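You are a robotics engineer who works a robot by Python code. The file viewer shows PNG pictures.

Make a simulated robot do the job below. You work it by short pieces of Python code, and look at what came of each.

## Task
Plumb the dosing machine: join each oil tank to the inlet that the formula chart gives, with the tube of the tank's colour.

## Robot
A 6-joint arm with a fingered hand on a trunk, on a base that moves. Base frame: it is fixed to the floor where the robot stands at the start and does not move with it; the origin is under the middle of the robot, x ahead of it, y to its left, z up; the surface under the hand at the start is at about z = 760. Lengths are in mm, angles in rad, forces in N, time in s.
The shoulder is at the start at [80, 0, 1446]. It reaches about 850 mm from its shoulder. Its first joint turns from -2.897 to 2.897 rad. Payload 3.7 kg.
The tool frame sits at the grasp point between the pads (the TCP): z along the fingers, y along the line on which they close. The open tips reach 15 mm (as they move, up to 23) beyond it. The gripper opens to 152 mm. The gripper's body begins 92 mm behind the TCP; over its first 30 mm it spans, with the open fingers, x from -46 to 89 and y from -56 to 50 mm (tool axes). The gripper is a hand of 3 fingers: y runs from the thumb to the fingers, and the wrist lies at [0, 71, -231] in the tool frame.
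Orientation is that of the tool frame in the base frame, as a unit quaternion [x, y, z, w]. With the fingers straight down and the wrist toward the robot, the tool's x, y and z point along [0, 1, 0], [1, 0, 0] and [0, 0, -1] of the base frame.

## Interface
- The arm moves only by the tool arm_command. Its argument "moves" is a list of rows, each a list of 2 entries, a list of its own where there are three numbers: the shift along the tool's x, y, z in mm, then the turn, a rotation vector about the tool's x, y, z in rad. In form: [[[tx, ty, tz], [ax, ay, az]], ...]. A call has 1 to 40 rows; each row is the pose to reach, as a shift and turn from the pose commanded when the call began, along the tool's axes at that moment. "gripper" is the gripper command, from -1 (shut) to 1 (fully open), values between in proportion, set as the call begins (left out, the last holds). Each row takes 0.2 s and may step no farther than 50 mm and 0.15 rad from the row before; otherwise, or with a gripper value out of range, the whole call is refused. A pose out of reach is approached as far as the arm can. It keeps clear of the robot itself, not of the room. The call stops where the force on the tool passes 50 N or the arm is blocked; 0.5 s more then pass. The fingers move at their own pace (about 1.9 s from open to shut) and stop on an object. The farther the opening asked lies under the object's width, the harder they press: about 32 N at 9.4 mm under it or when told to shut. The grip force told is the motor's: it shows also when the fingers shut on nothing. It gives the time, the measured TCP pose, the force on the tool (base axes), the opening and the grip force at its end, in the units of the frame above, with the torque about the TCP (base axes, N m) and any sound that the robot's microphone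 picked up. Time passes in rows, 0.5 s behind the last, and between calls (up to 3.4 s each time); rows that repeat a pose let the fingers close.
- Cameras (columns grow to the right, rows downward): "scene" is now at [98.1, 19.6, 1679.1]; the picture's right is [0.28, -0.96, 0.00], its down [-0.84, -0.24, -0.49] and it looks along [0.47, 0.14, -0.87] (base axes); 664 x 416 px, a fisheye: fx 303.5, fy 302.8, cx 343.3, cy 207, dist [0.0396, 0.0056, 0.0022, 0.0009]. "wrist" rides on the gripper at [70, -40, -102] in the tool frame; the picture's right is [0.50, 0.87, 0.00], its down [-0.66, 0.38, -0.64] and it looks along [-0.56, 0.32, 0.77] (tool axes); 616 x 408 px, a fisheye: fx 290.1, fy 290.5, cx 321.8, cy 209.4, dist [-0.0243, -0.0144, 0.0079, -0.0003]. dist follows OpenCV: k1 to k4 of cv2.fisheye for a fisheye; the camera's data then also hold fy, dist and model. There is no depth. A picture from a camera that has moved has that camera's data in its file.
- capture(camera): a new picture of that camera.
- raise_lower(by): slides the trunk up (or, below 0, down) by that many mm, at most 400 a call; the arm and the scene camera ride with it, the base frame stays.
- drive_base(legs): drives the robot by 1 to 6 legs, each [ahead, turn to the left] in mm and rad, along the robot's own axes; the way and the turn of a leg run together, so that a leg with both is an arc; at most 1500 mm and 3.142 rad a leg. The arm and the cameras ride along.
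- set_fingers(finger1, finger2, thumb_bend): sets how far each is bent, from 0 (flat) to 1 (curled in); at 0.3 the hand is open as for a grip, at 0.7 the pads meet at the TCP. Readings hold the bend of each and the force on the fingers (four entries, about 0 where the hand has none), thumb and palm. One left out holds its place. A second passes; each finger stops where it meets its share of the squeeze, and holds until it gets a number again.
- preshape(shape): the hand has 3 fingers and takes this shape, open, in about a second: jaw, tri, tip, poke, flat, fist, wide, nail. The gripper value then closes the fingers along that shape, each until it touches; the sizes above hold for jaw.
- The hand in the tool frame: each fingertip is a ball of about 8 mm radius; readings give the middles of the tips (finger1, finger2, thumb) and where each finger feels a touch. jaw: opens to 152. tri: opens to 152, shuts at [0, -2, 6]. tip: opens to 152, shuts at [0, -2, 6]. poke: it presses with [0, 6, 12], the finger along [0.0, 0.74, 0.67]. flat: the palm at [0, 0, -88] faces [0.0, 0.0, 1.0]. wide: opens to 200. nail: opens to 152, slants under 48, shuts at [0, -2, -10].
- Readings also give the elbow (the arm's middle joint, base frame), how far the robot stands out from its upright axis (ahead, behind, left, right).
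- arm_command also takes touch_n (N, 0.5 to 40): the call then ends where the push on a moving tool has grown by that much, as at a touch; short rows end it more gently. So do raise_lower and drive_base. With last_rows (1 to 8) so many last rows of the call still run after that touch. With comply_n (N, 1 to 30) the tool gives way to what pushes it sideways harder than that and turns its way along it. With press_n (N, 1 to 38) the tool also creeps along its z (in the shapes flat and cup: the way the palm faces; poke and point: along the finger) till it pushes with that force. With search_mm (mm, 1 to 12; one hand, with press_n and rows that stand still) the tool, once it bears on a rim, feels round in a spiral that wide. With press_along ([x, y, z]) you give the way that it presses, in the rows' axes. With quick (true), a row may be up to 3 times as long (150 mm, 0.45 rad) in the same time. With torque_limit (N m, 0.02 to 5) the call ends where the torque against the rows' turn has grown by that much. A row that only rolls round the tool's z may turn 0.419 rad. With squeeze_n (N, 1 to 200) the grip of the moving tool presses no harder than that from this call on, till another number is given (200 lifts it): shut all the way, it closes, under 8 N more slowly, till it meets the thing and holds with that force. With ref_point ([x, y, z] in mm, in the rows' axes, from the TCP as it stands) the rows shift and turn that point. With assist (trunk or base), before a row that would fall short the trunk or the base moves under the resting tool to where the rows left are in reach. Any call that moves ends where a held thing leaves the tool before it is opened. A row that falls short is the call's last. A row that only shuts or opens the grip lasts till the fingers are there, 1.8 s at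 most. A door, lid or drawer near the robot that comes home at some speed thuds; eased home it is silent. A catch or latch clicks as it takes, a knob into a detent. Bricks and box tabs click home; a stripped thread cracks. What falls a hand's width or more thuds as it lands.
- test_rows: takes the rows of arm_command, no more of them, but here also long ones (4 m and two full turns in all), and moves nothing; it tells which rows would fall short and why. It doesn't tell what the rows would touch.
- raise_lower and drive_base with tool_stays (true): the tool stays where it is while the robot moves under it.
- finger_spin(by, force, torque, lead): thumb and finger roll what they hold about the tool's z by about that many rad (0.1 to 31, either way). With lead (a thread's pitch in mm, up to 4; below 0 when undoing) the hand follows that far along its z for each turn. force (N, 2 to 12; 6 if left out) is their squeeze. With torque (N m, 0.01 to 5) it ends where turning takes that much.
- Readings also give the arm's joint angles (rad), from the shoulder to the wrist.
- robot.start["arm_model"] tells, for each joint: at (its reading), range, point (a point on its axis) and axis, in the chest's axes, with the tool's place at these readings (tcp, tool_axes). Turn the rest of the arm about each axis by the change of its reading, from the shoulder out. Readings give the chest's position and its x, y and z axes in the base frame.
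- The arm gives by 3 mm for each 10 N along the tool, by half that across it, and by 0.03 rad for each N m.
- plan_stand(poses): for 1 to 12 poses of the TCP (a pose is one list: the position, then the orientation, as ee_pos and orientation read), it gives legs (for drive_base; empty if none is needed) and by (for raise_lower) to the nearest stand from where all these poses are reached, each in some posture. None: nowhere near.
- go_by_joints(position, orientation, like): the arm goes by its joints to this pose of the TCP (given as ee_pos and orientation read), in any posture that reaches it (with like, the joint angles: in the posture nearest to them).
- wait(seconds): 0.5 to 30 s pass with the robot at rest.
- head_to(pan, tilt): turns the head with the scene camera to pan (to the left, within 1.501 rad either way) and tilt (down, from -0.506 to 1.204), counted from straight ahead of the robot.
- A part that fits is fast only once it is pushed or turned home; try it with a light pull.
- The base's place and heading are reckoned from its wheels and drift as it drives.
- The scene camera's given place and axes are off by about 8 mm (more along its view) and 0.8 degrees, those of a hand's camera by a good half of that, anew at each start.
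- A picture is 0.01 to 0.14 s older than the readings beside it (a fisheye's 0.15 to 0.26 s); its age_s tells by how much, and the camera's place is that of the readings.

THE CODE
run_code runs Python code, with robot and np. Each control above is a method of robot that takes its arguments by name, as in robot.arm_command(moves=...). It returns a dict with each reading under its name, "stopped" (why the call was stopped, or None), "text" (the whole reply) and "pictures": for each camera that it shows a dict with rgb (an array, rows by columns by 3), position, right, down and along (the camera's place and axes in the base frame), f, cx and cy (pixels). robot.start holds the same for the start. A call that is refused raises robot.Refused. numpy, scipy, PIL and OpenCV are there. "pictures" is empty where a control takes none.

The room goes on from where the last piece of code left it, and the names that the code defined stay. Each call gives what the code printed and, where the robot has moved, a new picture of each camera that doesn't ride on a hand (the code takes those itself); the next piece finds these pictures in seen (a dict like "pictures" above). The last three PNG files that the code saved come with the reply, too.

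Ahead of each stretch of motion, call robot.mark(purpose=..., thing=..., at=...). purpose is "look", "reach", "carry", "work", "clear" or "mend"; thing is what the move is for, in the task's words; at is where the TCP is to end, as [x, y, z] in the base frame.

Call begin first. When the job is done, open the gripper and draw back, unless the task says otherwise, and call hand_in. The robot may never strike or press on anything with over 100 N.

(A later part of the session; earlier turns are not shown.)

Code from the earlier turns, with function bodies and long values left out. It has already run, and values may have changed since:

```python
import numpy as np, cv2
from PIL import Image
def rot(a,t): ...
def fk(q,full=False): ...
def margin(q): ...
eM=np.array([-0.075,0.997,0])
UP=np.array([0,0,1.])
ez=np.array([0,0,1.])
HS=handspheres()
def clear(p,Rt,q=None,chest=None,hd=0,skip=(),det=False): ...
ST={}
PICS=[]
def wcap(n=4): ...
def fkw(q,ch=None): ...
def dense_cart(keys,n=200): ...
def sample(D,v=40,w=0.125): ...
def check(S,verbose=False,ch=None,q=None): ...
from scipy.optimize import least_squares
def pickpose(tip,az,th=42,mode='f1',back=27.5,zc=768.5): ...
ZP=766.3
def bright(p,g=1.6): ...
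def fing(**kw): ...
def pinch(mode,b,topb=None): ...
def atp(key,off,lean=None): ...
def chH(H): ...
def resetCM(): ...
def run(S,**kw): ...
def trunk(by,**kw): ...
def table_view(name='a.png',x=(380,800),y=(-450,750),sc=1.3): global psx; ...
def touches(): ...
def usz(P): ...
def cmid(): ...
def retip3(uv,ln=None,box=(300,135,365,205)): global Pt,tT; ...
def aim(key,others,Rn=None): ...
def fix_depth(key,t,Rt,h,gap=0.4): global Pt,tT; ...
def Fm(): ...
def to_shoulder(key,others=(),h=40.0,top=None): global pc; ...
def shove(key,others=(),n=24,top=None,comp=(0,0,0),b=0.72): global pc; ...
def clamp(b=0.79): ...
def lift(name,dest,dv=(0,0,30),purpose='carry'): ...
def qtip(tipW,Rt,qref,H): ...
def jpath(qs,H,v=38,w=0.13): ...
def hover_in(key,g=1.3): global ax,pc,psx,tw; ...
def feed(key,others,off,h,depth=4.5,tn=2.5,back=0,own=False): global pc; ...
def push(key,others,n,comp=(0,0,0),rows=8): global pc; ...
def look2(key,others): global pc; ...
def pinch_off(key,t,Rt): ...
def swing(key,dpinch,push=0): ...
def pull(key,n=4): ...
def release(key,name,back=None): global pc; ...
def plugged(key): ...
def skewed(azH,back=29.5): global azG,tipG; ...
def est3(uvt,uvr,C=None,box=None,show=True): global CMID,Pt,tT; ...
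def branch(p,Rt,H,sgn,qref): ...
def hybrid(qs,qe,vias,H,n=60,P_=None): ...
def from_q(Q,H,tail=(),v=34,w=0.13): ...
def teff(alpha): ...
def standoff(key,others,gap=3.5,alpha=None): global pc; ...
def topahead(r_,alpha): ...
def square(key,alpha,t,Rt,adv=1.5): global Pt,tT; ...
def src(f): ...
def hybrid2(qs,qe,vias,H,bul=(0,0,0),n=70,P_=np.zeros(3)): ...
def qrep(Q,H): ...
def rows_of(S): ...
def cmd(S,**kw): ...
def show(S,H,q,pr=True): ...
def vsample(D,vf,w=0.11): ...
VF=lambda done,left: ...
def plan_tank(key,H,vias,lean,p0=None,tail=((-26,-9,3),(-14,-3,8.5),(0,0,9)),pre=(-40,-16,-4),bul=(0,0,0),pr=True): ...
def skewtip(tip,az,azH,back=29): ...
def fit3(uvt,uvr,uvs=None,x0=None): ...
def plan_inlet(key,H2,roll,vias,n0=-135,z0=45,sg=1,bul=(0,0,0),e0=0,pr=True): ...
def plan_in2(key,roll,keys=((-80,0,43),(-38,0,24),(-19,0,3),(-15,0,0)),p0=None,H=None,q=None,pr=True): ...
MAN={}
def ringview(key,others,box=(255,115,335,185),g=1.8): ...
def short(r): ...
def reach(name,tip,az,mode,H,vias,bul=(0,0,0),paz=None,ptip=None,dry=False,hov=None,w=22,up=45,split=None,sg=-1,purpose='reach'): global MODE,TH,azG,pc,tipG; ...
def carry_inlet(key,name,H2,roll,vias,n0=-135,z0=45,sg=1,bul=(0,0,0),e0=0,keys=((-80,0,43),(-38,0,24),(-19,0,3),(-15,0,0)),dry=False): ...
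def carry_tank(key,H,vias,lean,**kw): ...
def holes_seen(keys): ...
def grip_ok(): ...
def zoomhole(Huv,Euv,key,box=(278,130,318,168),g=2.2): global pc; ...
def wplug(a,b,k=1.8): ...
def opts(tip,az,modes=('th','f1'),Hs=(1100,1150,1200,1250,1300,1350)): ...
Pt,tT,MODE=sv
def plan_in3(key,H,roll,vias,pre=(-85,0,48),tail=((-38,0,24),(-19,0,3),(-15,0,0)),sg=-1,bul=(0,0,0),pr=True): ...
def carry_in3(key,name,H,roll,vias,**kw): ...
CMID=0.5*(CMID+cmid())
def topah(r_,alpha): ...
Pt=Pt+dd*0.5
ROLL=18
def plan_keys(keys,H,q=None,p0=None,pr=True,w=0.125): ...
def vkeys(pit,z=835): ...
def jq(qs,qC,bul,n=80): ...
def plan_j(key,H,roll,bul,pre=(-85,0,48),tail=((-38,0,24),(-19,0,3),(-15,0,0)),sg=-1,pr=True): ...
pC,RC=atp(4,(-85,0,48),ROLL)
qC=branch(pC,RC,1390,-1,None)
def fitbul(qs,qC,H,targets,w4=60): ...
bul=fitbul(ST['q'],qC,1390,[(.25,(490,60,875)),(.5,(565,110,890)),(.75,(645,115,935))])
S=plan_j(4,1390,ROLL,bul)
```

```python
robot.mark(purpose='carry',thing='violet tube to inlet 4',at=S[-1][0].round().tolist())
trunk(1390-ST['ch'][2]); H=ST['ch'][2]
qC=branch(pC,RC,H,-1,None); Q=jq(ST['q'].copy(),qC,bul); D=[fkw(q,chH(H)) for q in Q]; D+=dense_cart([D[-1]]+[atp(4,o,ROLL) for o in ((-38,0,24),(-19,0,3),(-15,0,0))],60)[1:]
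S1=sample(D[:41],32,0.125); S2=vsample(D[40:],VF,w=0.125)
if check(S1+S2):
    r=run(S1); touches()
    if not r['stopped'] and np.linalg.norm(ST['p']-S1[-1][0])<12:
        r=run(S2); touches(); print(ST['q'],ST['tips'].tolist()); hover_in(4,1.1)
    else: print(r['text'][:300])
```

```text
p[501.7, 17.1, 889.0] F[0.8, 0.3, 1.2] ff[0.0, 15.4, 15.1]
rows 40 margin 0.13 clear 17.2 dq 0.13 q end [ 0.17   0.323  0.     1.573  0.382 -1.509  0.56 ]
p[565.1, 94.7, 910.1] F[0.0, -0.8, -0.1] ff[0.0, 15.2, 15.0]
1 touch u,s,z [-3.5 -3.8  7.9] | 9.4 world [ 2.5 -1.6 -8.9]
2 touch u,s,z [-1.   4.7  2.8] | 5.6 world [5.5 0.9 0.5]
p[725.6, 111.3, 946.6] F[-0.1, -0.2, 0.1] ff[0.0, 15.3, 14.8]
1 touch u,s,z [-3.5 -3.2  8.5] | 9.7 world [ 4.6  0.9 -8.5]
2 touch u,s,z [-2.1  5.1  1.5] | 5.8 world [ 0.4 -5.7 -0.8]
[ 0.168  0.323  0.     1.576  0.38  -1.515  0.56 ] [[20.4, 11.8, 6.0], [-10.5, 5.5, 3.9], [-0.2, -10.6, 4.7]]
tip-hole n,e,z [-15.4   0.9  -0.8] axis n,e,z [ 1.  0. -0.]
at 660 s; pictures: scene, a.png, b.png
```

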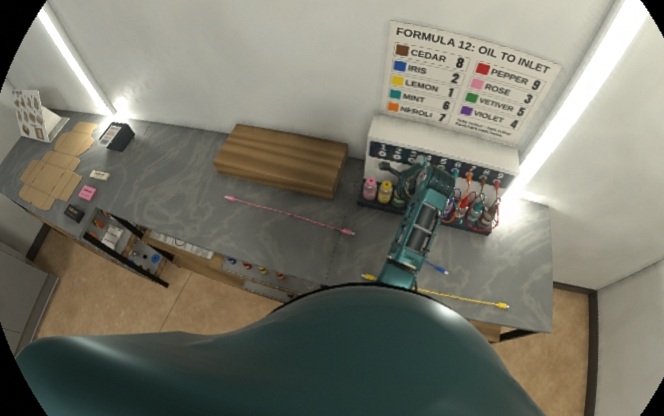

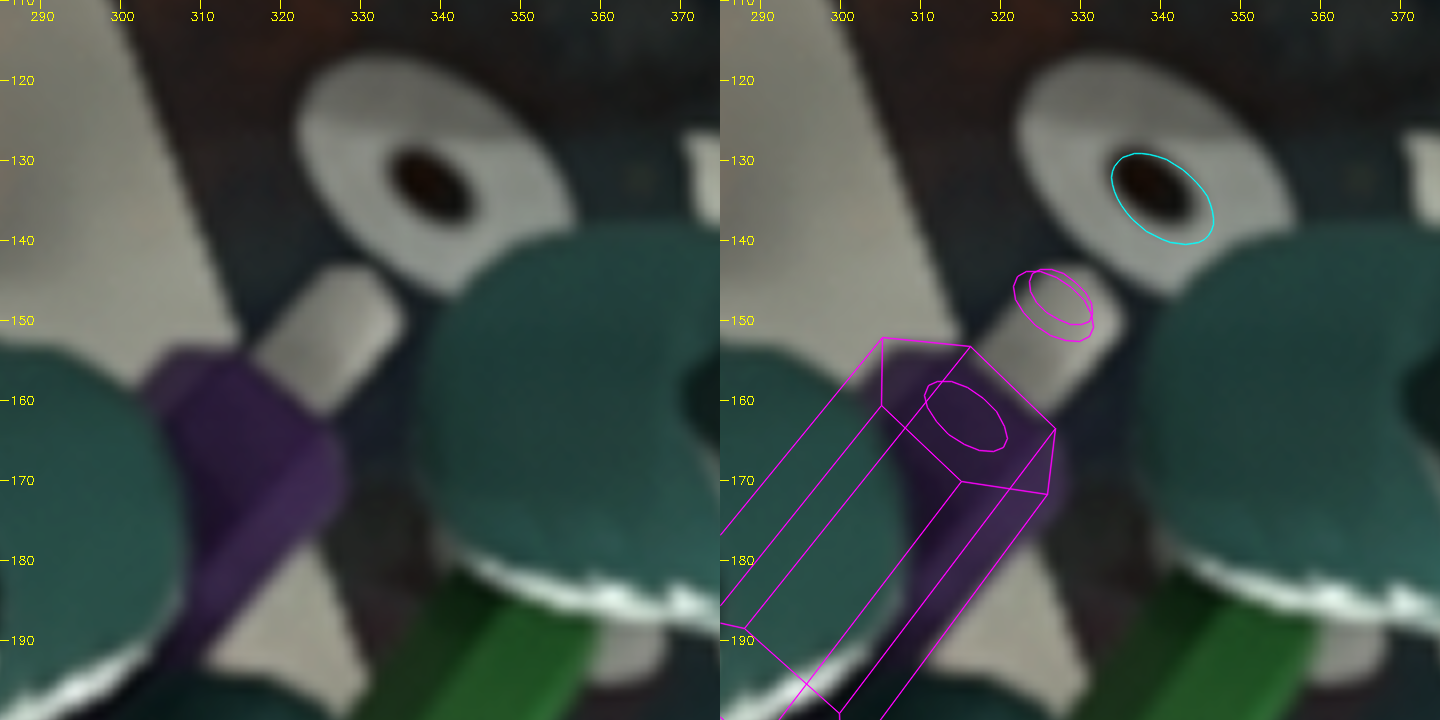

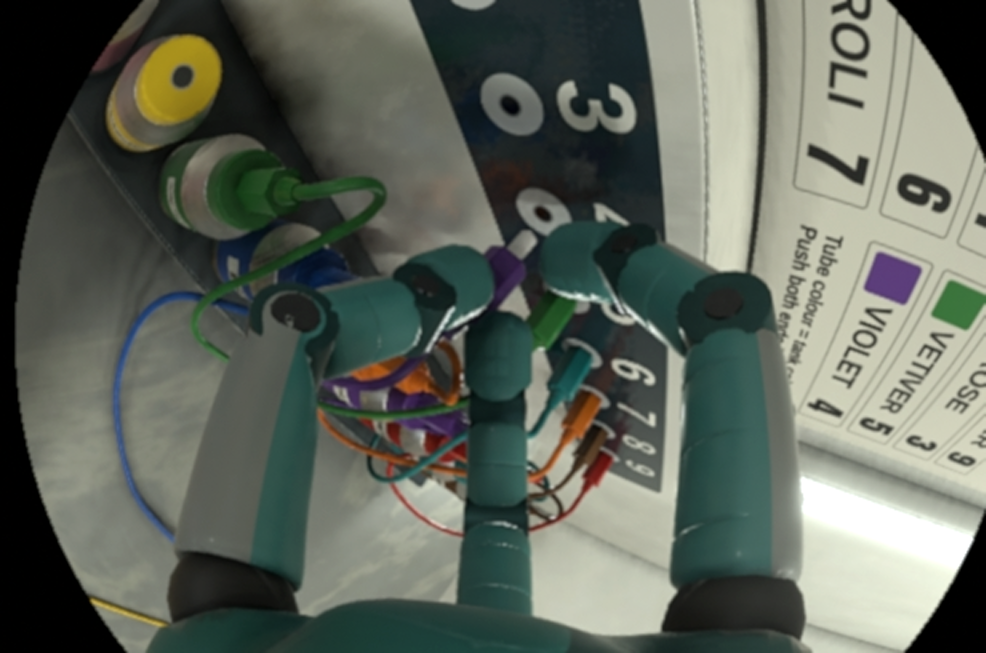

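```python
ln=np.linalg.norm(Pt-CMID); print(usz(CMID),usz(cmid()),ln)
CMID=0.5*(CMID+cmid())
retip3((327.5,150.8),ln=ln+0.5,box=(300,135,365,205))
print([ (r_,topahead(r_,40)) for r_ in (23,20)])
robot.mark(purpose='work',thing='violet tube plug into inlet 4',at=atp(4,(8.7,0,0),ROLL)[0].round().tolist())
O=[3,4]; t,Rt,h,off=standoff(4,O,gap=5.0)
O=[3]; ringview(4,O,box=(305,115,375,185),g=1.8)
```

```text
[-9.9  0.3  9.1] [-8.7  1.4  9.3] 29.866730067158624
L 155.0 plane 153.8 tip [ 9.6  0.8 32.7] alpha 38.8 side -0.2 ahead 30.2 was 30.4
[(23, [-7.2, -6.6, -6.0]), (20, [-9.1, -8.5, -7.9])]
pose fix [-0.7  0.   1.2]
end gap 12.1 off e,z [-0.9 -2. ] misalign 1.4
{'p_green': (13.9, 11), 'p_blue': (16.3, 10), 'p_5': (21.0, 5)}
p[732.1, 110.5, 947.5] F[0.4, -0.2, -0.7] ff[0.0, 15.3, 14.8]
pose fix [-0.2  1.2  0. ]
end gap 5.2 off e,z [-0.5 -0.5] misalign 0.3
pose fix [ 0.2  1.2 -0.4]
[335.3 141.8]
at 661 s; pictures: scene, a.png
```

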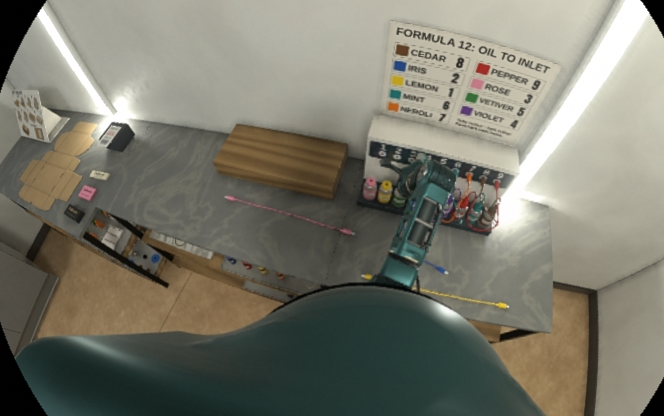

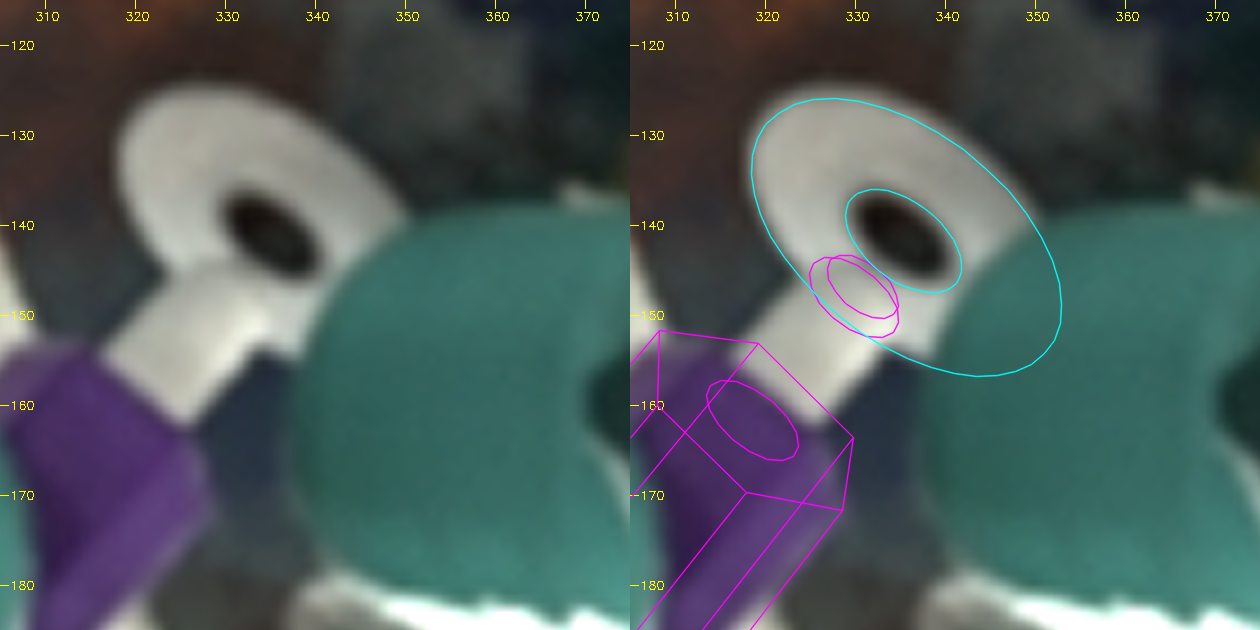

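```python
t,Rt,h,off=aim(4,[3,4])
t,Rt,h,off=feed(4,O,off,h,depth=4.5); print(Fm())
ringview(4,O,box=(295,120,365,190),g=1.6)
```

```text
pose fix [-0.2  1.2  0. ]
end gap 5.2 off e,z [-0.5 -0.5] misalign 0.3
p[739.2, 111.0, 948.2] F[-0.6, 0.0, -0.3] ff[0.0, 15.5, 15.0] STOP in row 9: the force on the tool changed by as much as was aske
1 touch u,s,z [-2.6 -3.1  7.6] | 8.6 world [ 4.3  1.2 -7.4]
2 touch u,s,z [-2.2  4.8  1.6] | 5.5 world [ 0.3 -5.4 -1.1]
pose fix [-0.3  1.  -0.8]
end gap -1.5 off e,z [ 0.3 -0.5] misalign 0.3
[-0.6  0.1 -0.3]
pose fix [-0.3  1.  -0.8]
[328.5 148. ]
at 664 s; pictures: scene, a.png
```

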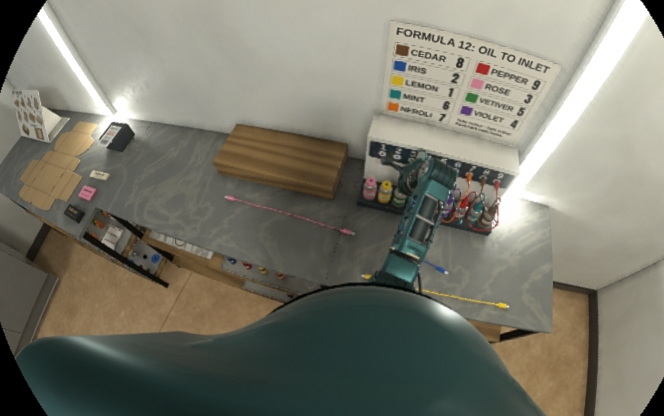

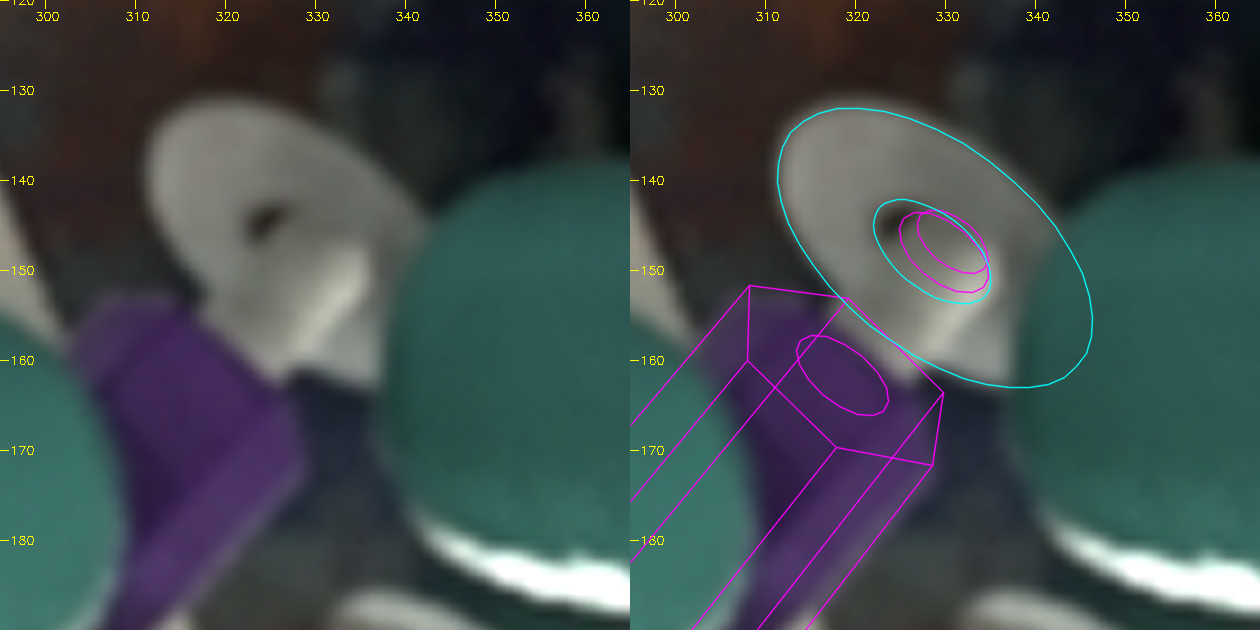

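```python
pc=wcap(12); dv=zoomhole((328.3,147.4),(331.5,147.2),4,box=(308,128,348,166),g=1.9)
```

```text
hole-end n,e,z [ 0.   -0.75 -2.31]
at 664 s; pictures: a.png
```

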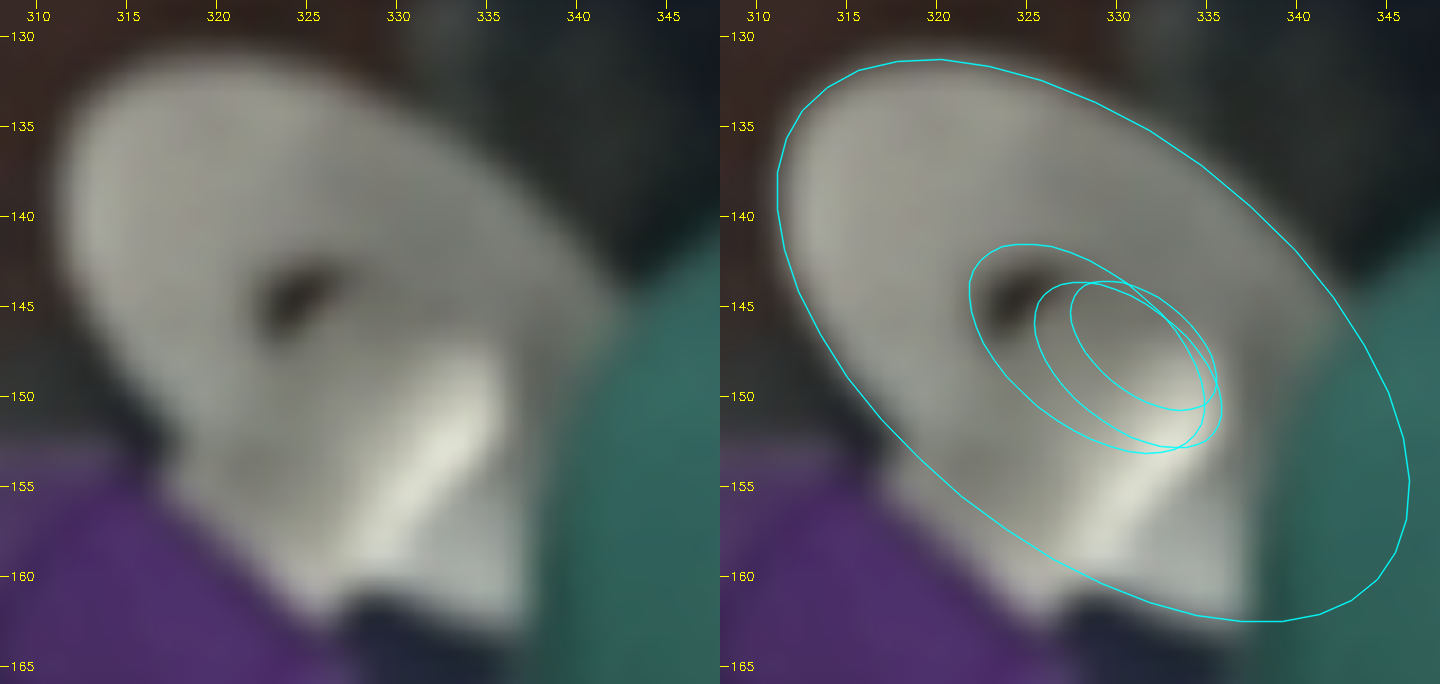

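```python
t,Rt,h,off=feed(4,O,-eM*0.5-UP*2.0,0.0,depth=4.5,back=1.0); print(Fm())
ringview(4,O,box=(295,120,365,190),g=1.6)
```

```text
p[741.0, 110.9, 946.0] F[-1.8, -0.1, 0.4] ff[0.0, 16.0, 14.6]
1 touch u,s,z [-3.7 -4.7  8.5] | 10.4 world [ 4.2  2.2 -9.3]
2 touch u,s,z [-1.   4.7  2.4] | 5.4 world [ 1.7 -5.1 -0.7]
pose fix [-0.4  0.2 -0.6]
end gap -3.4 off e,z [1.  1.9] misalign 0.2
[-1.8  0.1  0.4]
pose fix [-0.4  0.2 -0.6]
[329.9 150.2]
at 665 s; pictures: scene, a.png
```

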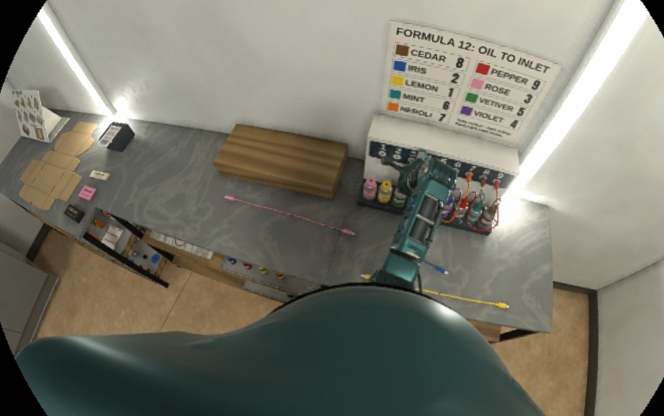

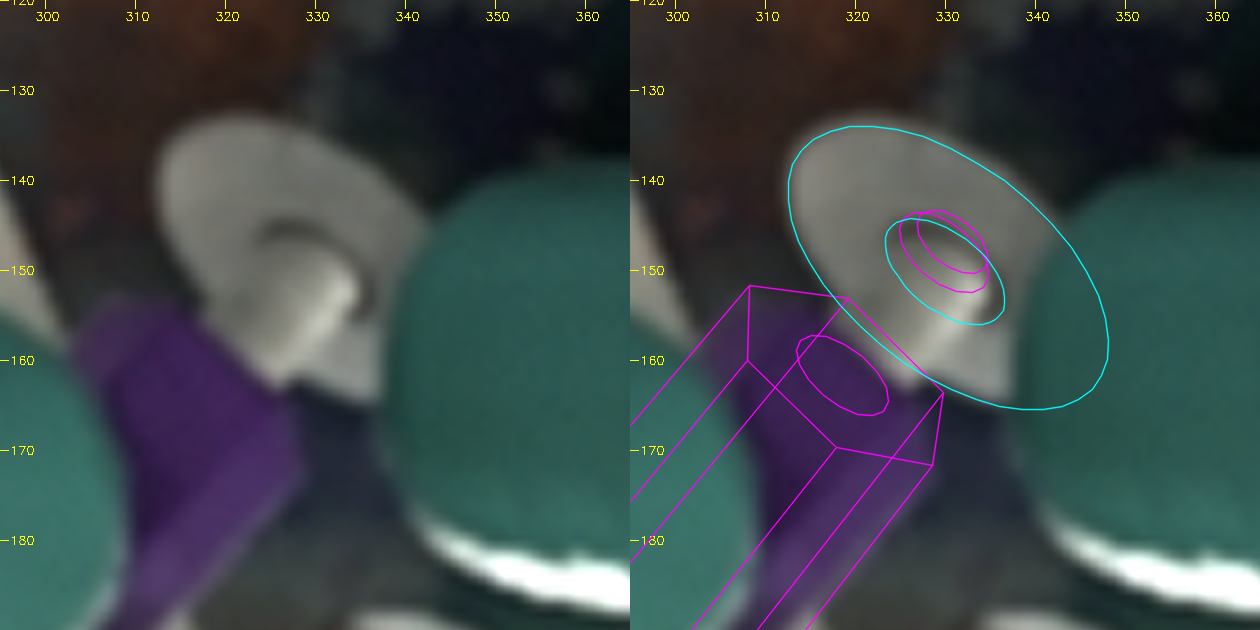

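```python
MAN[4]=(329.8,149.5); t,Rt,h,off=aim(4,[3,4]); fix_depth(4,t,Rt,h,gap=-2.0); MAN[4]=(329.8,149.5); t,Rt,h,off=aim(4,[3,4]); pinch_off(4,t,Rt); print(topah(13,37))
fing(finger1=0.675); print(ST['tips'].tolist(),Fm())
square(4,37,t,Rt,adv=1.5); touches()
r=push(4,O,8,comp=(0,0,0),rows=7)
```

```text
pose fix [-0.8  0.3 -0.2]
end gap -3.0 off e,z [0.9 1.6] misalign 0.2
dL -1.8 LOS n,e,z [ 0.54 -0.64 -0.55] tip [10.  -0.  31.1] alpha 41.3 side -1.7 ahead 29.2
pose fix [-0.8  0.3 -0.2]
end gap -2.0 off e,z [-0.4  0.5] misalign 3.0
pinch centre n,e,z [-29.9  -1.   -1.3]
[-13.6, -12.8, -13.6]
p[741.4, 111.0, 946.2] F[-2.6, -1.3, 0.4] ff[0.0, 16.1, 14.5]
[[11.7, 6.3, 5.2], [-11.3, 7.3, 3.7], [-0.2, -10.6, 4.7]] [-2.7 -1.1  0.4]
pinch shift n,e,z [1.5 0.8 1.7] turn 2.1
{'body': (12.7, 0), 'p_green': (14.3, 11), 'p_5': (14.6, 5)}
p[742.3, 111.6, 946.7] F[-3.9, -2.2, -0.5] ff[0.0, 16.9, 14.1]
[-4.1 -1.9 -0.5]
1 touch u,s,z [-3.7 -4.9  8.1] | 10.2 world [ 4.2  2.5 -8.9]
2 touch u,s,z [-1.5  5.2  2.3] | 5.9 world [ 1.3 -5.7 -0.8]
p[745.0, 112.7, 946.6] F[-7.1, -2.1, -1.5] ff[0.0, 17.1, 14.2]
1 touch u,s,z [-3.7 -4.9  8.1] | 10.2 world [ 4.2  2.5 -8.9]
2 touch u,s,z [-0.8  4.6  2.2] | 5.2 world [ 1.6 -4.9 -0.4]
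moved n,e,z [ 2.8  0.9 -0.1] F [-7.3 -1.5 -1.5]
pose fix [-0.1  0.5 -0.4]
end gap -7.3 off e,z [-0.2  0.7] misalign 0.3
at 669 s; pictures: scene, a.png
```

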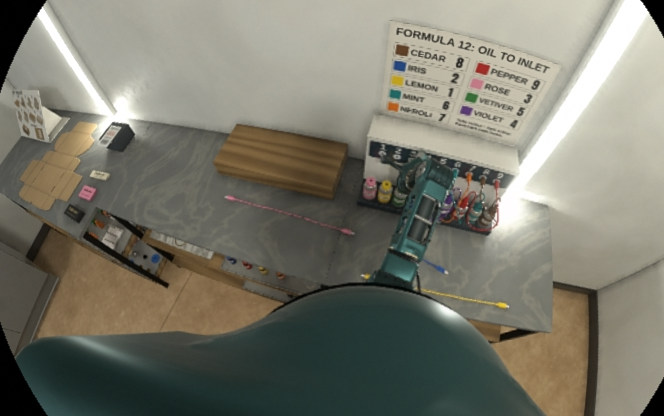

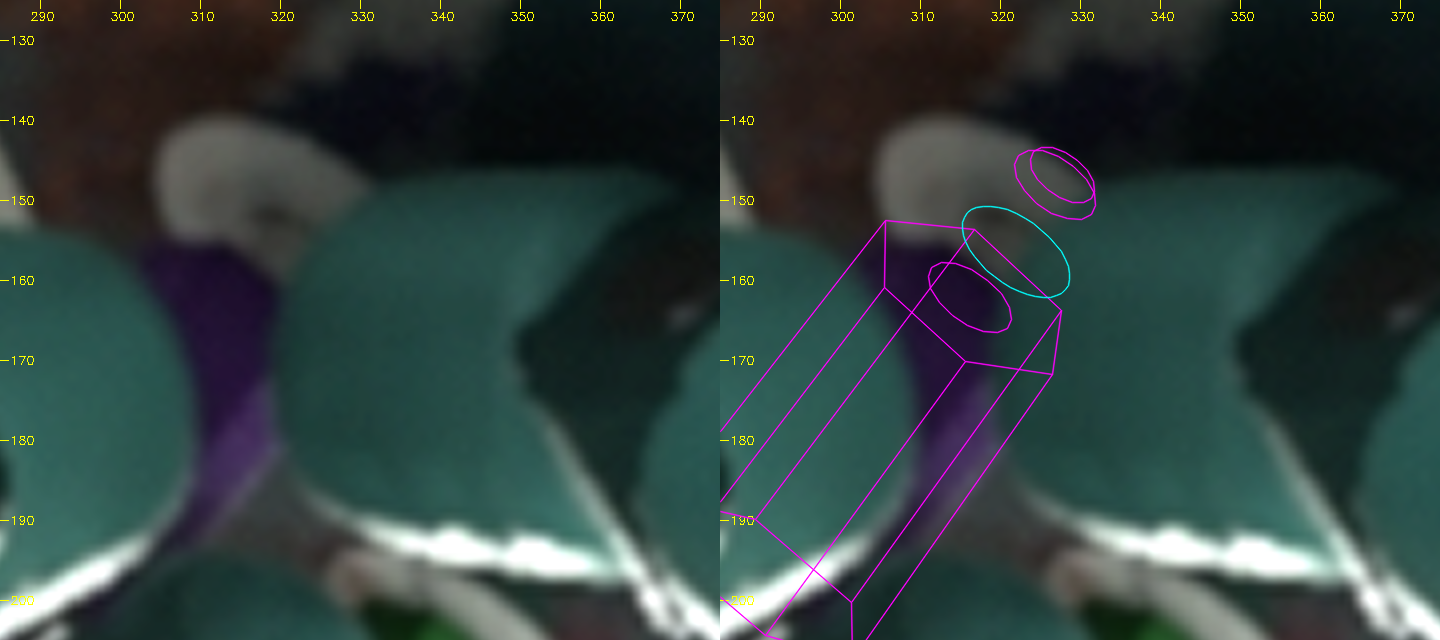

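```python
pinch(MODE,0.82); touches()
r=push(4,O,19,comp=-eM*1.0-UP*0.8); print(ST['tips'].tolist())
```

```text
p[745.9, 112.8, 946.1] F[-5.1, 0.3, -1.7] ff[0.0, 18.0, 17.6]
1 touch u,s,z [-2.2 -4.8  3.9] | 6.5 world [ 1.6  3.3 -5.4]
2 touch u,s,z [-3.2  3.   6.6] | 7.9 world [ 3.6 -4.7 -5.3]
p[751.5, 114.1, 946.2] F[-17.1, -0.6, 0.7] ff[8.1, 21.2, 21.9] HEARD snap
0 touch u,s,z [ 6.1 -4.1  4.9] | 8.8 world [7.3 4.9 0.5]
1 touch u,s,z [-1.3 -4.5  3.7] | 6.0 world [ 2.   3.4 -4.6]
2 touch u,s,z [-3.3  2.7  5.7] | 7.1 world [ 2.9 -4.3 -4.9]
moved n,e,z [5.7 0.8 0.1] F [-17.1   0.9   0.7]
pose fix [0.9 1.1 0.1]
end gap -14.5 off e,z [-2.   0.7] misalign 0.5
[[10.1, 6.3, 5.8], [-13.0, 7.5, 4.5], [-0.8, -6.8, 3.6]]
at 672 s; pictures: scene, a.png
```

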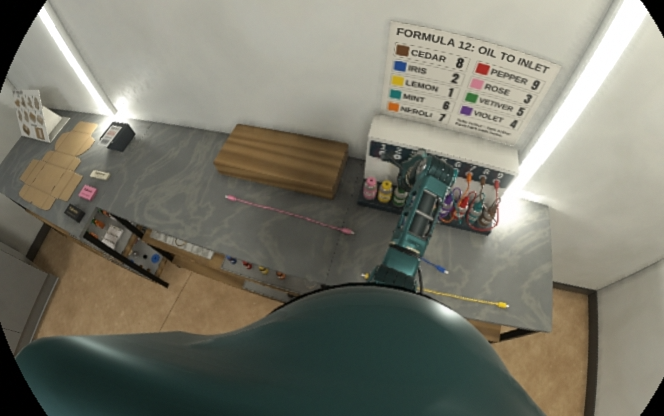

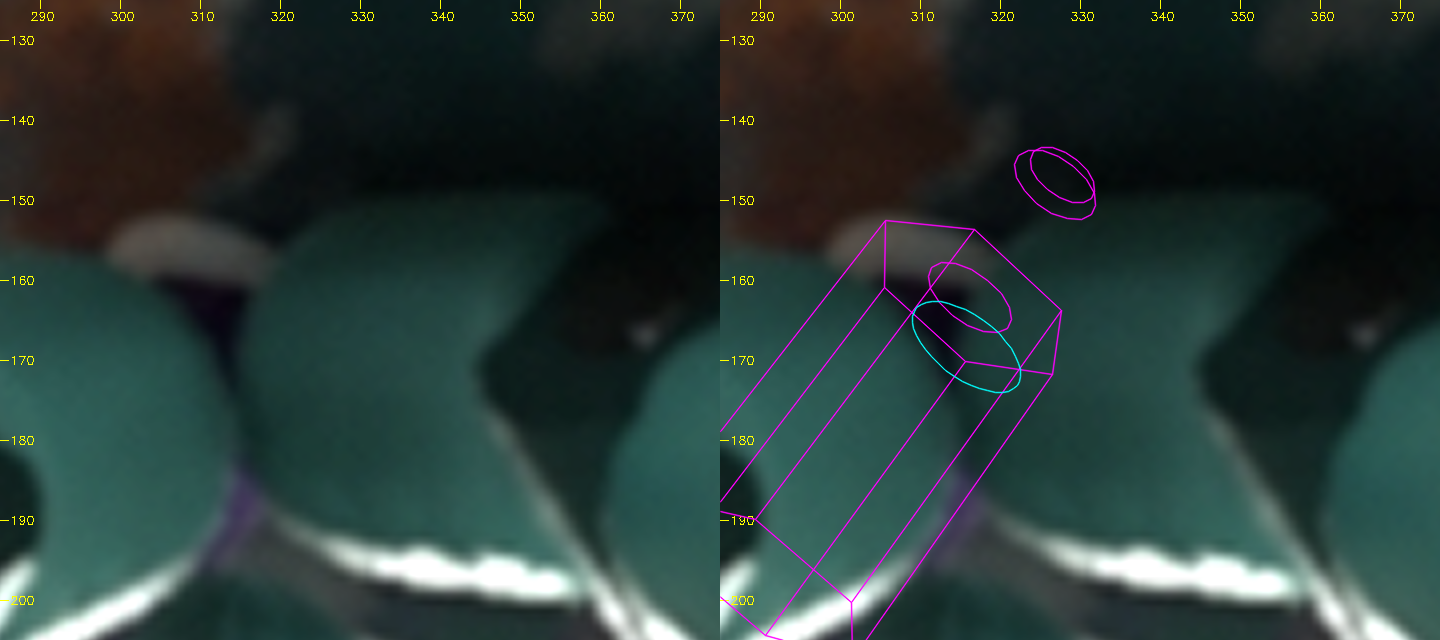

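```python
ok=pull(4)
if ok:
    release(4,'violet tube')
    Image.fromarray(cv2.resize(bright(pc,1.2)['rgb'],None,fx=1.8,fy=1.8,interpolation=cv2.INTER_CUBIC)).save('b.png')
    table_view('c.png',x=(380,760),y=(-330,750),sc=1.45)
```

```text
p[750.1, 114.2, 946.7] F[4.9, 3.1, -0.7] ff[0.2, 17.5, 20.3]
pull moved 1.4 F along 5.1
p[747.4, 111.9, 946.4] F[0.4, -0.6, 0.0] ff[0.1, 0.0, 0.1]
rows 5 margin 0.35 clear 14.5 dq 0.09 q end [ 0.137  0.281  0.     1.812  0.364 -1.661  0.667]
p[701.1, 124.7, 994.6] F[-0.6, -0.3, -0.6] ff[0.0, 0.0, 0.0]
at 676 s; pictures: scene, a.png, b.png, c.png
```

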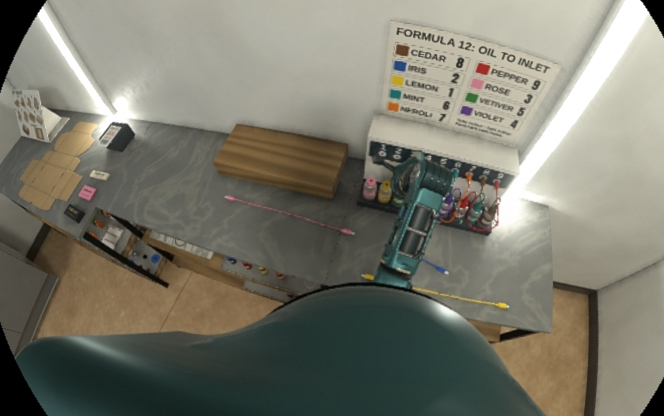

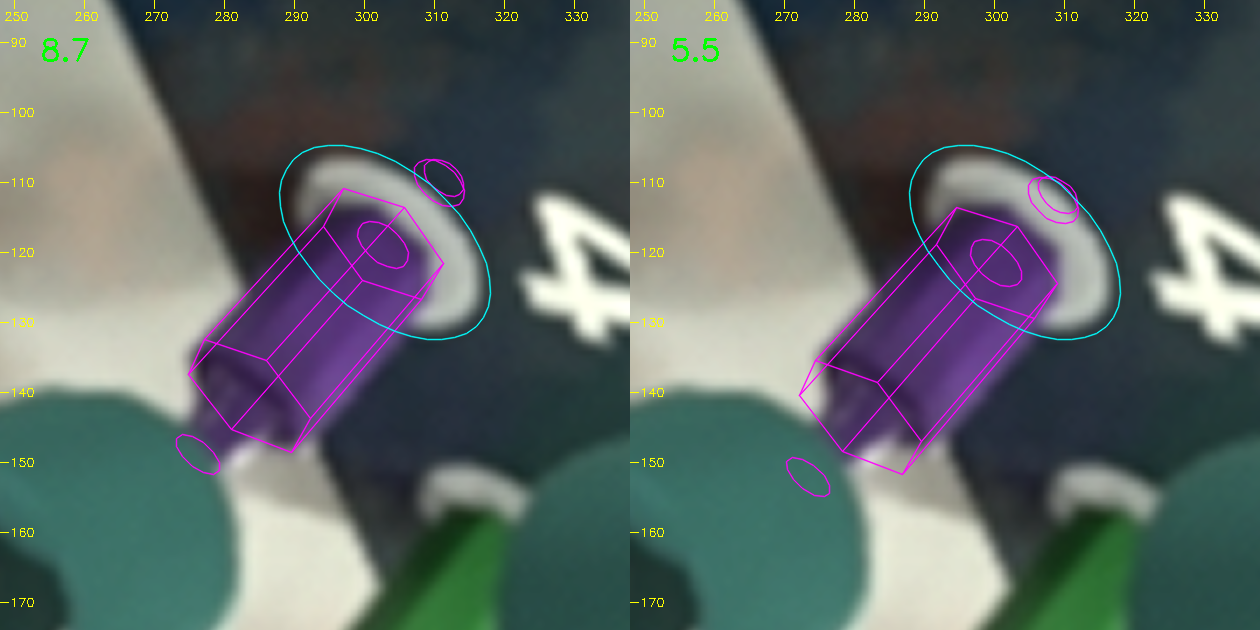

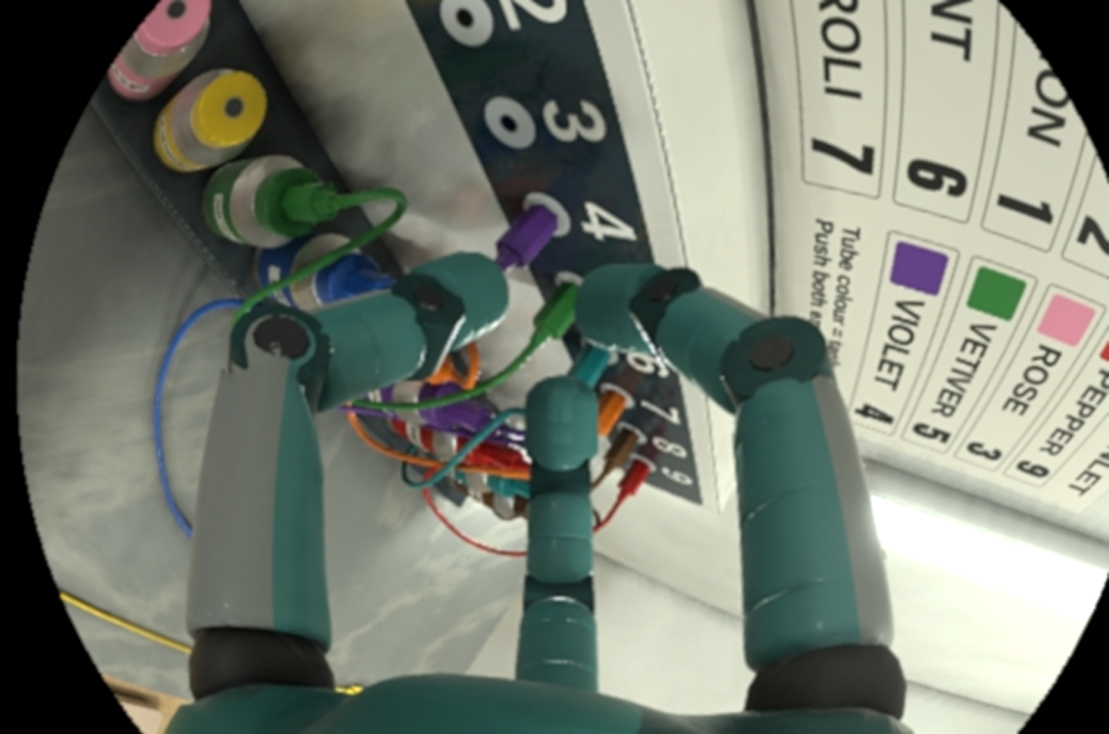

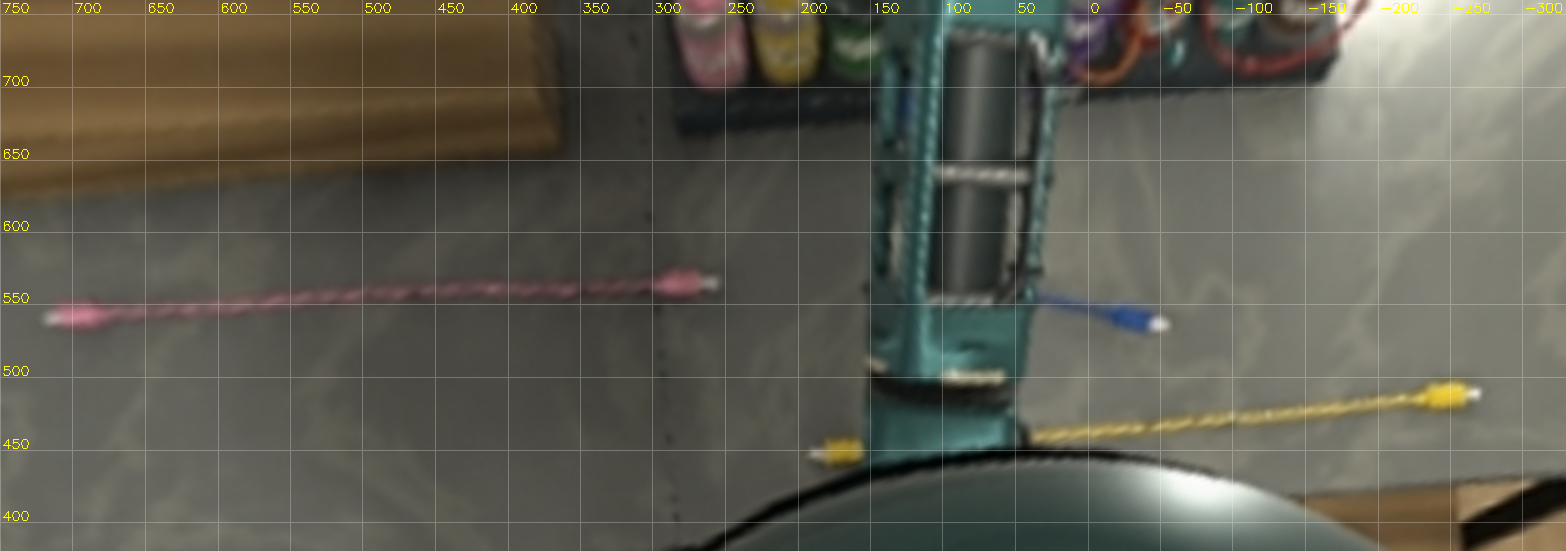

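```python
Hs=(1050,1100,1150,1200,1250,1300,1350)
print('pink L'); opts(np.array([541,715,ZP]),93,Hs=Hs)
print('pink R'); opts(np.array([565,261,ZP]),-89,Hs=Hs)
print('yellow L'); opts(np.array([447,187,ZP]),93,Hs=Hs); opts(np.array([447,187,ZP]),84,('th',),Hs=Hs)
print('yellow R'); opts(np.array([488,-265,ZP]),-86,Hs=Hs)
print('blue R'); opts(np.array([537,-50,ZP]),-100,Hs=Hs); opts(np.array([541,-50,ZP]),-92,('th',),Hs=Hs)
print(ST['q'],ST['ch'])
```

```text
pink L
th 93 {'table': (7.5, 0), 'wood': (29.2, 39), 'plate': (169.3, 43)} [(1050, 1.07, 1.19, 29), (1100, 0.99, 1.03, 29), (1150, 0.75, 0.79, 29)] [-0.625  0.702  0.     0.788  1.738 -0.945  1.407]
f1 93 {'table': (7.5, 10), 'wood': (34.6, 7), 'wall': (184.4, 43)} [(1050, 0.18, 0.54, 35)] [-0.646  1.157  0.     0.539  0.797 -1.828 -0.001]
pink R
th -89 {'table': (7.5, 0), 'wood': (36.5, 43), 'plate': (73.3, 6)} [(1050, -0.3, 0.78, 36), (1100, -0.32, 0.45, 36)] [-0.707  0.957  0.     0.455 -1.54  -2.331 -1.434]
f1 -89 {'table': (7.5, 10), 'wood': (33.6, 39), 'plate': (73.3, 11)} [(1050, 0.07, 1.58, 34), (1100, 0.16, 1.5, 34), (1150, 0.16, 1.4, 34), (1200, 0.03, 1.25, 34), (1250, -0.1, 1.05, 34), (1300, -0.0, 0.76, 34)] [-0.702  0.588  0.     0.757 -0.816 -1.309 -3.004]
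yellow L
th 93 {'table': (7.5, 0), 'tanks': (153.4, 39), 'caps': (158.2, 39)} [(1050, -0.02, 1.92, 153), (1100, -0.1, 1.8, 153), (1150, -0.17, 1.65, 153), (1200, -0.21, 1.47, 153), (1250, -0.23, 1.24, 153), (1300, -0.21, 0.93, 153)] [ 0.676  0.278  0.     0.931  1.401 -2.218  1.182]
f1 93 {'table': (7.5, 10), 'p_violet': (147.2, 43), 'p_red': (150.5, 43)} [(1050, -0.94, 1.98, 147), (1100, -0.95, 1.91, 147), (1150, -0.84, 1.81, 147), (1200, -0.68, 1.68, 147), (1250, -0.51, 1.52, 147), (1300, -0.33, 1.32, 147), (1350, -0.12, 1.06, 147)] [ 0.449  0.293  0.     1.061  0.198 -2.123 -1.22 ]
th 84 {'table': (7.5, 0), 'tanks': (169.4, 39), 'caps': (174.3, 39)} [(1050, 0.06, 2.05, 169), (1100, -0.02, 1.92, 169), (1150, -0.08, 1.78, 169), (1200, -0.12, 1.6, 169), (1250, -0.14, 1.38, 169), (1300, -0.14, 1.11, 169), (1350, -0.08, 0.68, 169)] [ 0.745  0.287  0.     0.685  1.3   -2.089  0.925]
yellow R
th -86 {'table': (7.5, 0), 'plate': (174.1, 7), 'tanks': (182.6, 43)} [(1050, 0.55, 2.01, 174), (1100, 0.67, 1.89, 174), (1150, 0.82, 1.74, 174), (1200, 0.94, 1.57, 174), (1250, 0.93, 1.35, 174), (1300, 0.88, 1.07, 174), (1350, 0.57, 0.6, 174)] [ 0.501  0.334  0.     0.604 -1.956 -1.228 -0.848]
f1 -86 {'table': (7.5, 10), 'tanks': (147.9, 39), 'caps': (152.6, 39)} [(1050, 0.23, 2.22, 148), (1100, 0.41, 2.14, 148), (1150, 0.53, 2.03, 148), (1200, 0.66, 1.9, 148), (1250, 0.82, 1.75, 148), (1300, 1.0, 1.56, 148), (1350, 1.23, 1.34, 148)] [ 0.761  0.095  0.     1.337  0.108 -0.646  1.498]
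blue R
th -100 {'table': (7.5, 0), 'tanks': (52.8, 43), 'caps': (58.8, 43)} [(1050, 0.19, 1.65, 53), (1100, 0.15, 1.52, 53), (1150, 0.12, 1.37, 53), (1200, 0.09, 1.16, 53), (1250, 0.08, 0.87, 53)] [-0.102  0.444  0.     0.868 -1.569 -1.925 -1.327]
f1 -100 {'table': (7.5, 10), 'tanks': (61.8, 39), 'caps': (64.9, 39)} [(1050, 0.11, 2.12, 62), (1100, 0.25, 2.05, 62), (1150, 0.4, 1.94, 62), (1200, 0.54, 1.81, 62), (1250, 0.43, 1.66, 62), (1300, 0.31, 1.47, 62), (1350, 0.16, 1.23, 62)] [ 0.005  0.174  0.     1.234 -0.734 -0.994  2.839]
th -92 {'table': (7.5, 0), 'tanks': (84.3, 43), 'caps': (90.3, 43)} [(1050, 0.3, 1.79, 84), (1100, 0.26, 1.67, 84), (1150, 0.24, 1.51, 84), (1200, 0.21, 1.32, 84), (1250, 0.2, 1.07, 84), (1300, 0.19, 0.69, 84)] [-0.125  0.424  0.     0.687 -1.549 -1.813 -1.119]
[ 0.136  0.281  0.     1.817  0.365 -1.665  0.67 ] [  85.9  128.7 1388. ]
at 676 s; pictures: none, as the robot has not moved
```

```python
print(ST['r']['trunk travel left (down, up)'])
tipY=np.array([447.3,187,ZP]); azY=92
for th_ in (55,58):
  for az in (92,86,82,78):
    tp=skewtip(tipY,azY,az); pk,Rh=pickpose(tp,az,th_,'th',30,769.8); out=[]
    for Ht in (950,1000,1050,1100,1340,1360,1370):
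        q=branch(pk,Rh,Ht,-1,None)
        out.append(None if q is None else (Ht,round(float(margin(q)),2),round(float(q[3]),2)))
    print(th_,az,out)
tp=skewtip(tipY,azY,84); pk,Rh=pickpose(tp,84,55,'th',30,769.8)
for Ht in (1000,1030):
    H0=ST['ch'][2]; qe=branch(pk+[0,0,H0-Ht],Rh,H0,-1,None); Q=jq(ST['q'].copy(),qe,np.zeros(7)); S=from_q(Q,H0,(),v=40,w=0.13); resetCM(); print(Ht,qe,robot.test_rows(moves=rows_of(S))['text'][:330])
```

```text
[-748.0, 92.0]
55 92 [(950, 0.17, 2.1), (1000, 0.07, 2.03), (1050, -0.02, 1.93), (1100, -0.09, 1.81), (1340, -0.13, 0.52), None, None]
55 86 [(950, 0.22, 2.17), (1000, 0.13, 2.11), (1050, 0.04, 2.01), (1100, -0.03, 1.89), (1340, -0.1, 0.72), (1360, -0.03, 0.35), None]
55 82 [(950, 0.25, 2.23), (1000, 0.16, 2.16), (1050, 0.08, 2.06), (1100, 0.01, 1.94), (1340, -0.08, 0.82), (1360, -0.04, 0.57), None]
55 78 [(950, 0.28, 2.28), (1000, 0.2, 2.21), (1050, 0.12, 2.11), (1100, 0.05, 1.99), (1340, -0.04, 0.9), (1360, -0.02, 0.7), (1370, 0.01, 0.55)]
58 92 [(950, 0.18, 2.07), (1000, 0.08, 2.0), (1050, -0.01, 1.9), (1100, -0.09, 1.77), None, None, None]
58 86 [(950, 0.24, 2.15), (1000, 0.14, 2.08), (1050, 0.05, 1.97), (1100, -0.03, 1.84), (1340, -0.11, 0.52), None, None]
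58 82 [(950, 0.27, 2.21), (1000, 0.18, 2.13), (1050, 0.09, 2.02), (1100, 0.01, 1.89), (1340, -0.09, 0.67), None, None]
58 78 [(950, 0.3, 2.26), (1000, 0.21, 2.18), (1050, 0.13, 2.08), (1100, 0.05, 1.94), (1340, -0.07, 0.77), (1360, -0.03, 0.48), None]
1000 [ 0.737  0.288  0.     2.131  2.069 -1.862  2.519] every row is in reach
fingertips at the last pose, as now bent (base frame): [[461.0, 156.0, 1161.0], [428.0, 157.0, 1157.0], [451.0, 174.0, 1185.0]]
1030 [ 0.737  0.232  0.     2.076  2.037 -1.913  2.416] every row is in reach
fingertips at the last pose, as now bent (base frame): [[461.0, 156.0, 1131.0], [428.0, 157.0, 1127.0], [451.0, 174.0, 1155.0]]
at 676 s; pictures: scene
```

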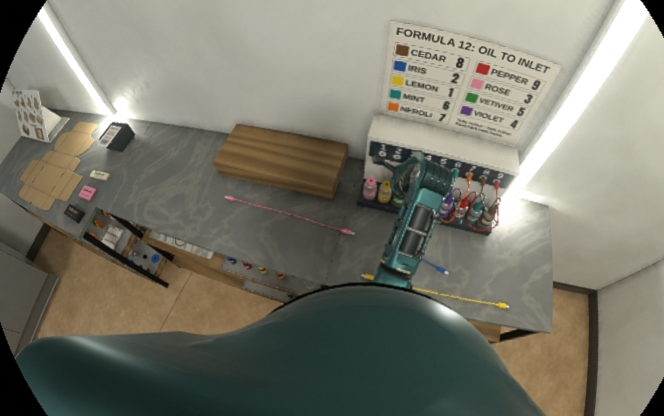

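```python
for Ht in (980,1000,1030,1050,1100):
    q=branch(pk,Rh,Ht,-1,None); _,_,pts=fk(q,True); Rb=rot(ez,ST['hd']); P_=[(Rb@np.array(x)+chH(Ht)).round() for x in pts]
    D=clear(pk,Rh,q,chH(Ht),ST['hd'],det=True); print(Ht,round(margin(q),2),'shoulder',P_[1],'elbow',P_[3],'wrist',P_[5],D['table'])
C=HS[:,:3]@Rh.T+pk; print(np.c_[C,HS[:,3]][41:].round())
print(ST['r']['elbow'],[ (Rb@np.array(x)+ST['ch']).round() for x in fk(ST['q'],True)[2]], ST['r']['stands out'])
p_=PICS[93]; print(p_['ch'],p_['q'])
```

```text
980 0.18 shoulder [166. 134. 980.] elbow [278.  45. 669.] wrist [424. -71. 856.] (np.float64(2.8), 44)
1000 0.15 shoulder [ 166.  134. 1000.] elbow [268.  53. 683.] wrist [424. -71. 856.] (np.float64(7.1), 44)
1030 0.09 shoulder [ 166.  134. 1030.] elbow [254.  64. 706.] wrist [424. -71. 856.] (np.float64(7.5), 0)
1050 0.06 shoulder [ 166.  134. 1050.] elbow [246.  71. 723.] wrist [424. -71. 856.] (np.float64(7.5), 0)
1100 -0.01 shoulder [ 166.  134. 1100.] elbow [229.  84. 767.] wrist [424. -71. 856.] (np.float64(7.5), 0)
[[434.  21. 865.  42.]
 [429. -24. 861.  42.]
 [424. -71. 856.  50.]]
[292.1, 123.5, 1069.9] [array([ 166.,  134., 1486.]), array([ 166.,  134., 1388.]), array([ 194.,  132., 1290.]), array([ 294.,  125., 1070.]), array([ 384.,  119., 1082.]), array([ 537.,  109., 1171.]), array([ 566.,  131., 1112.])] [638.0, 268.0, 304.0, 304.0]
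[  86.6  130.  1101.2] [ 0.616  0.976  0.     0.789 -0.661 -1.332  2.683]
at 676 s; pictures: none, as the robot has not moved
```

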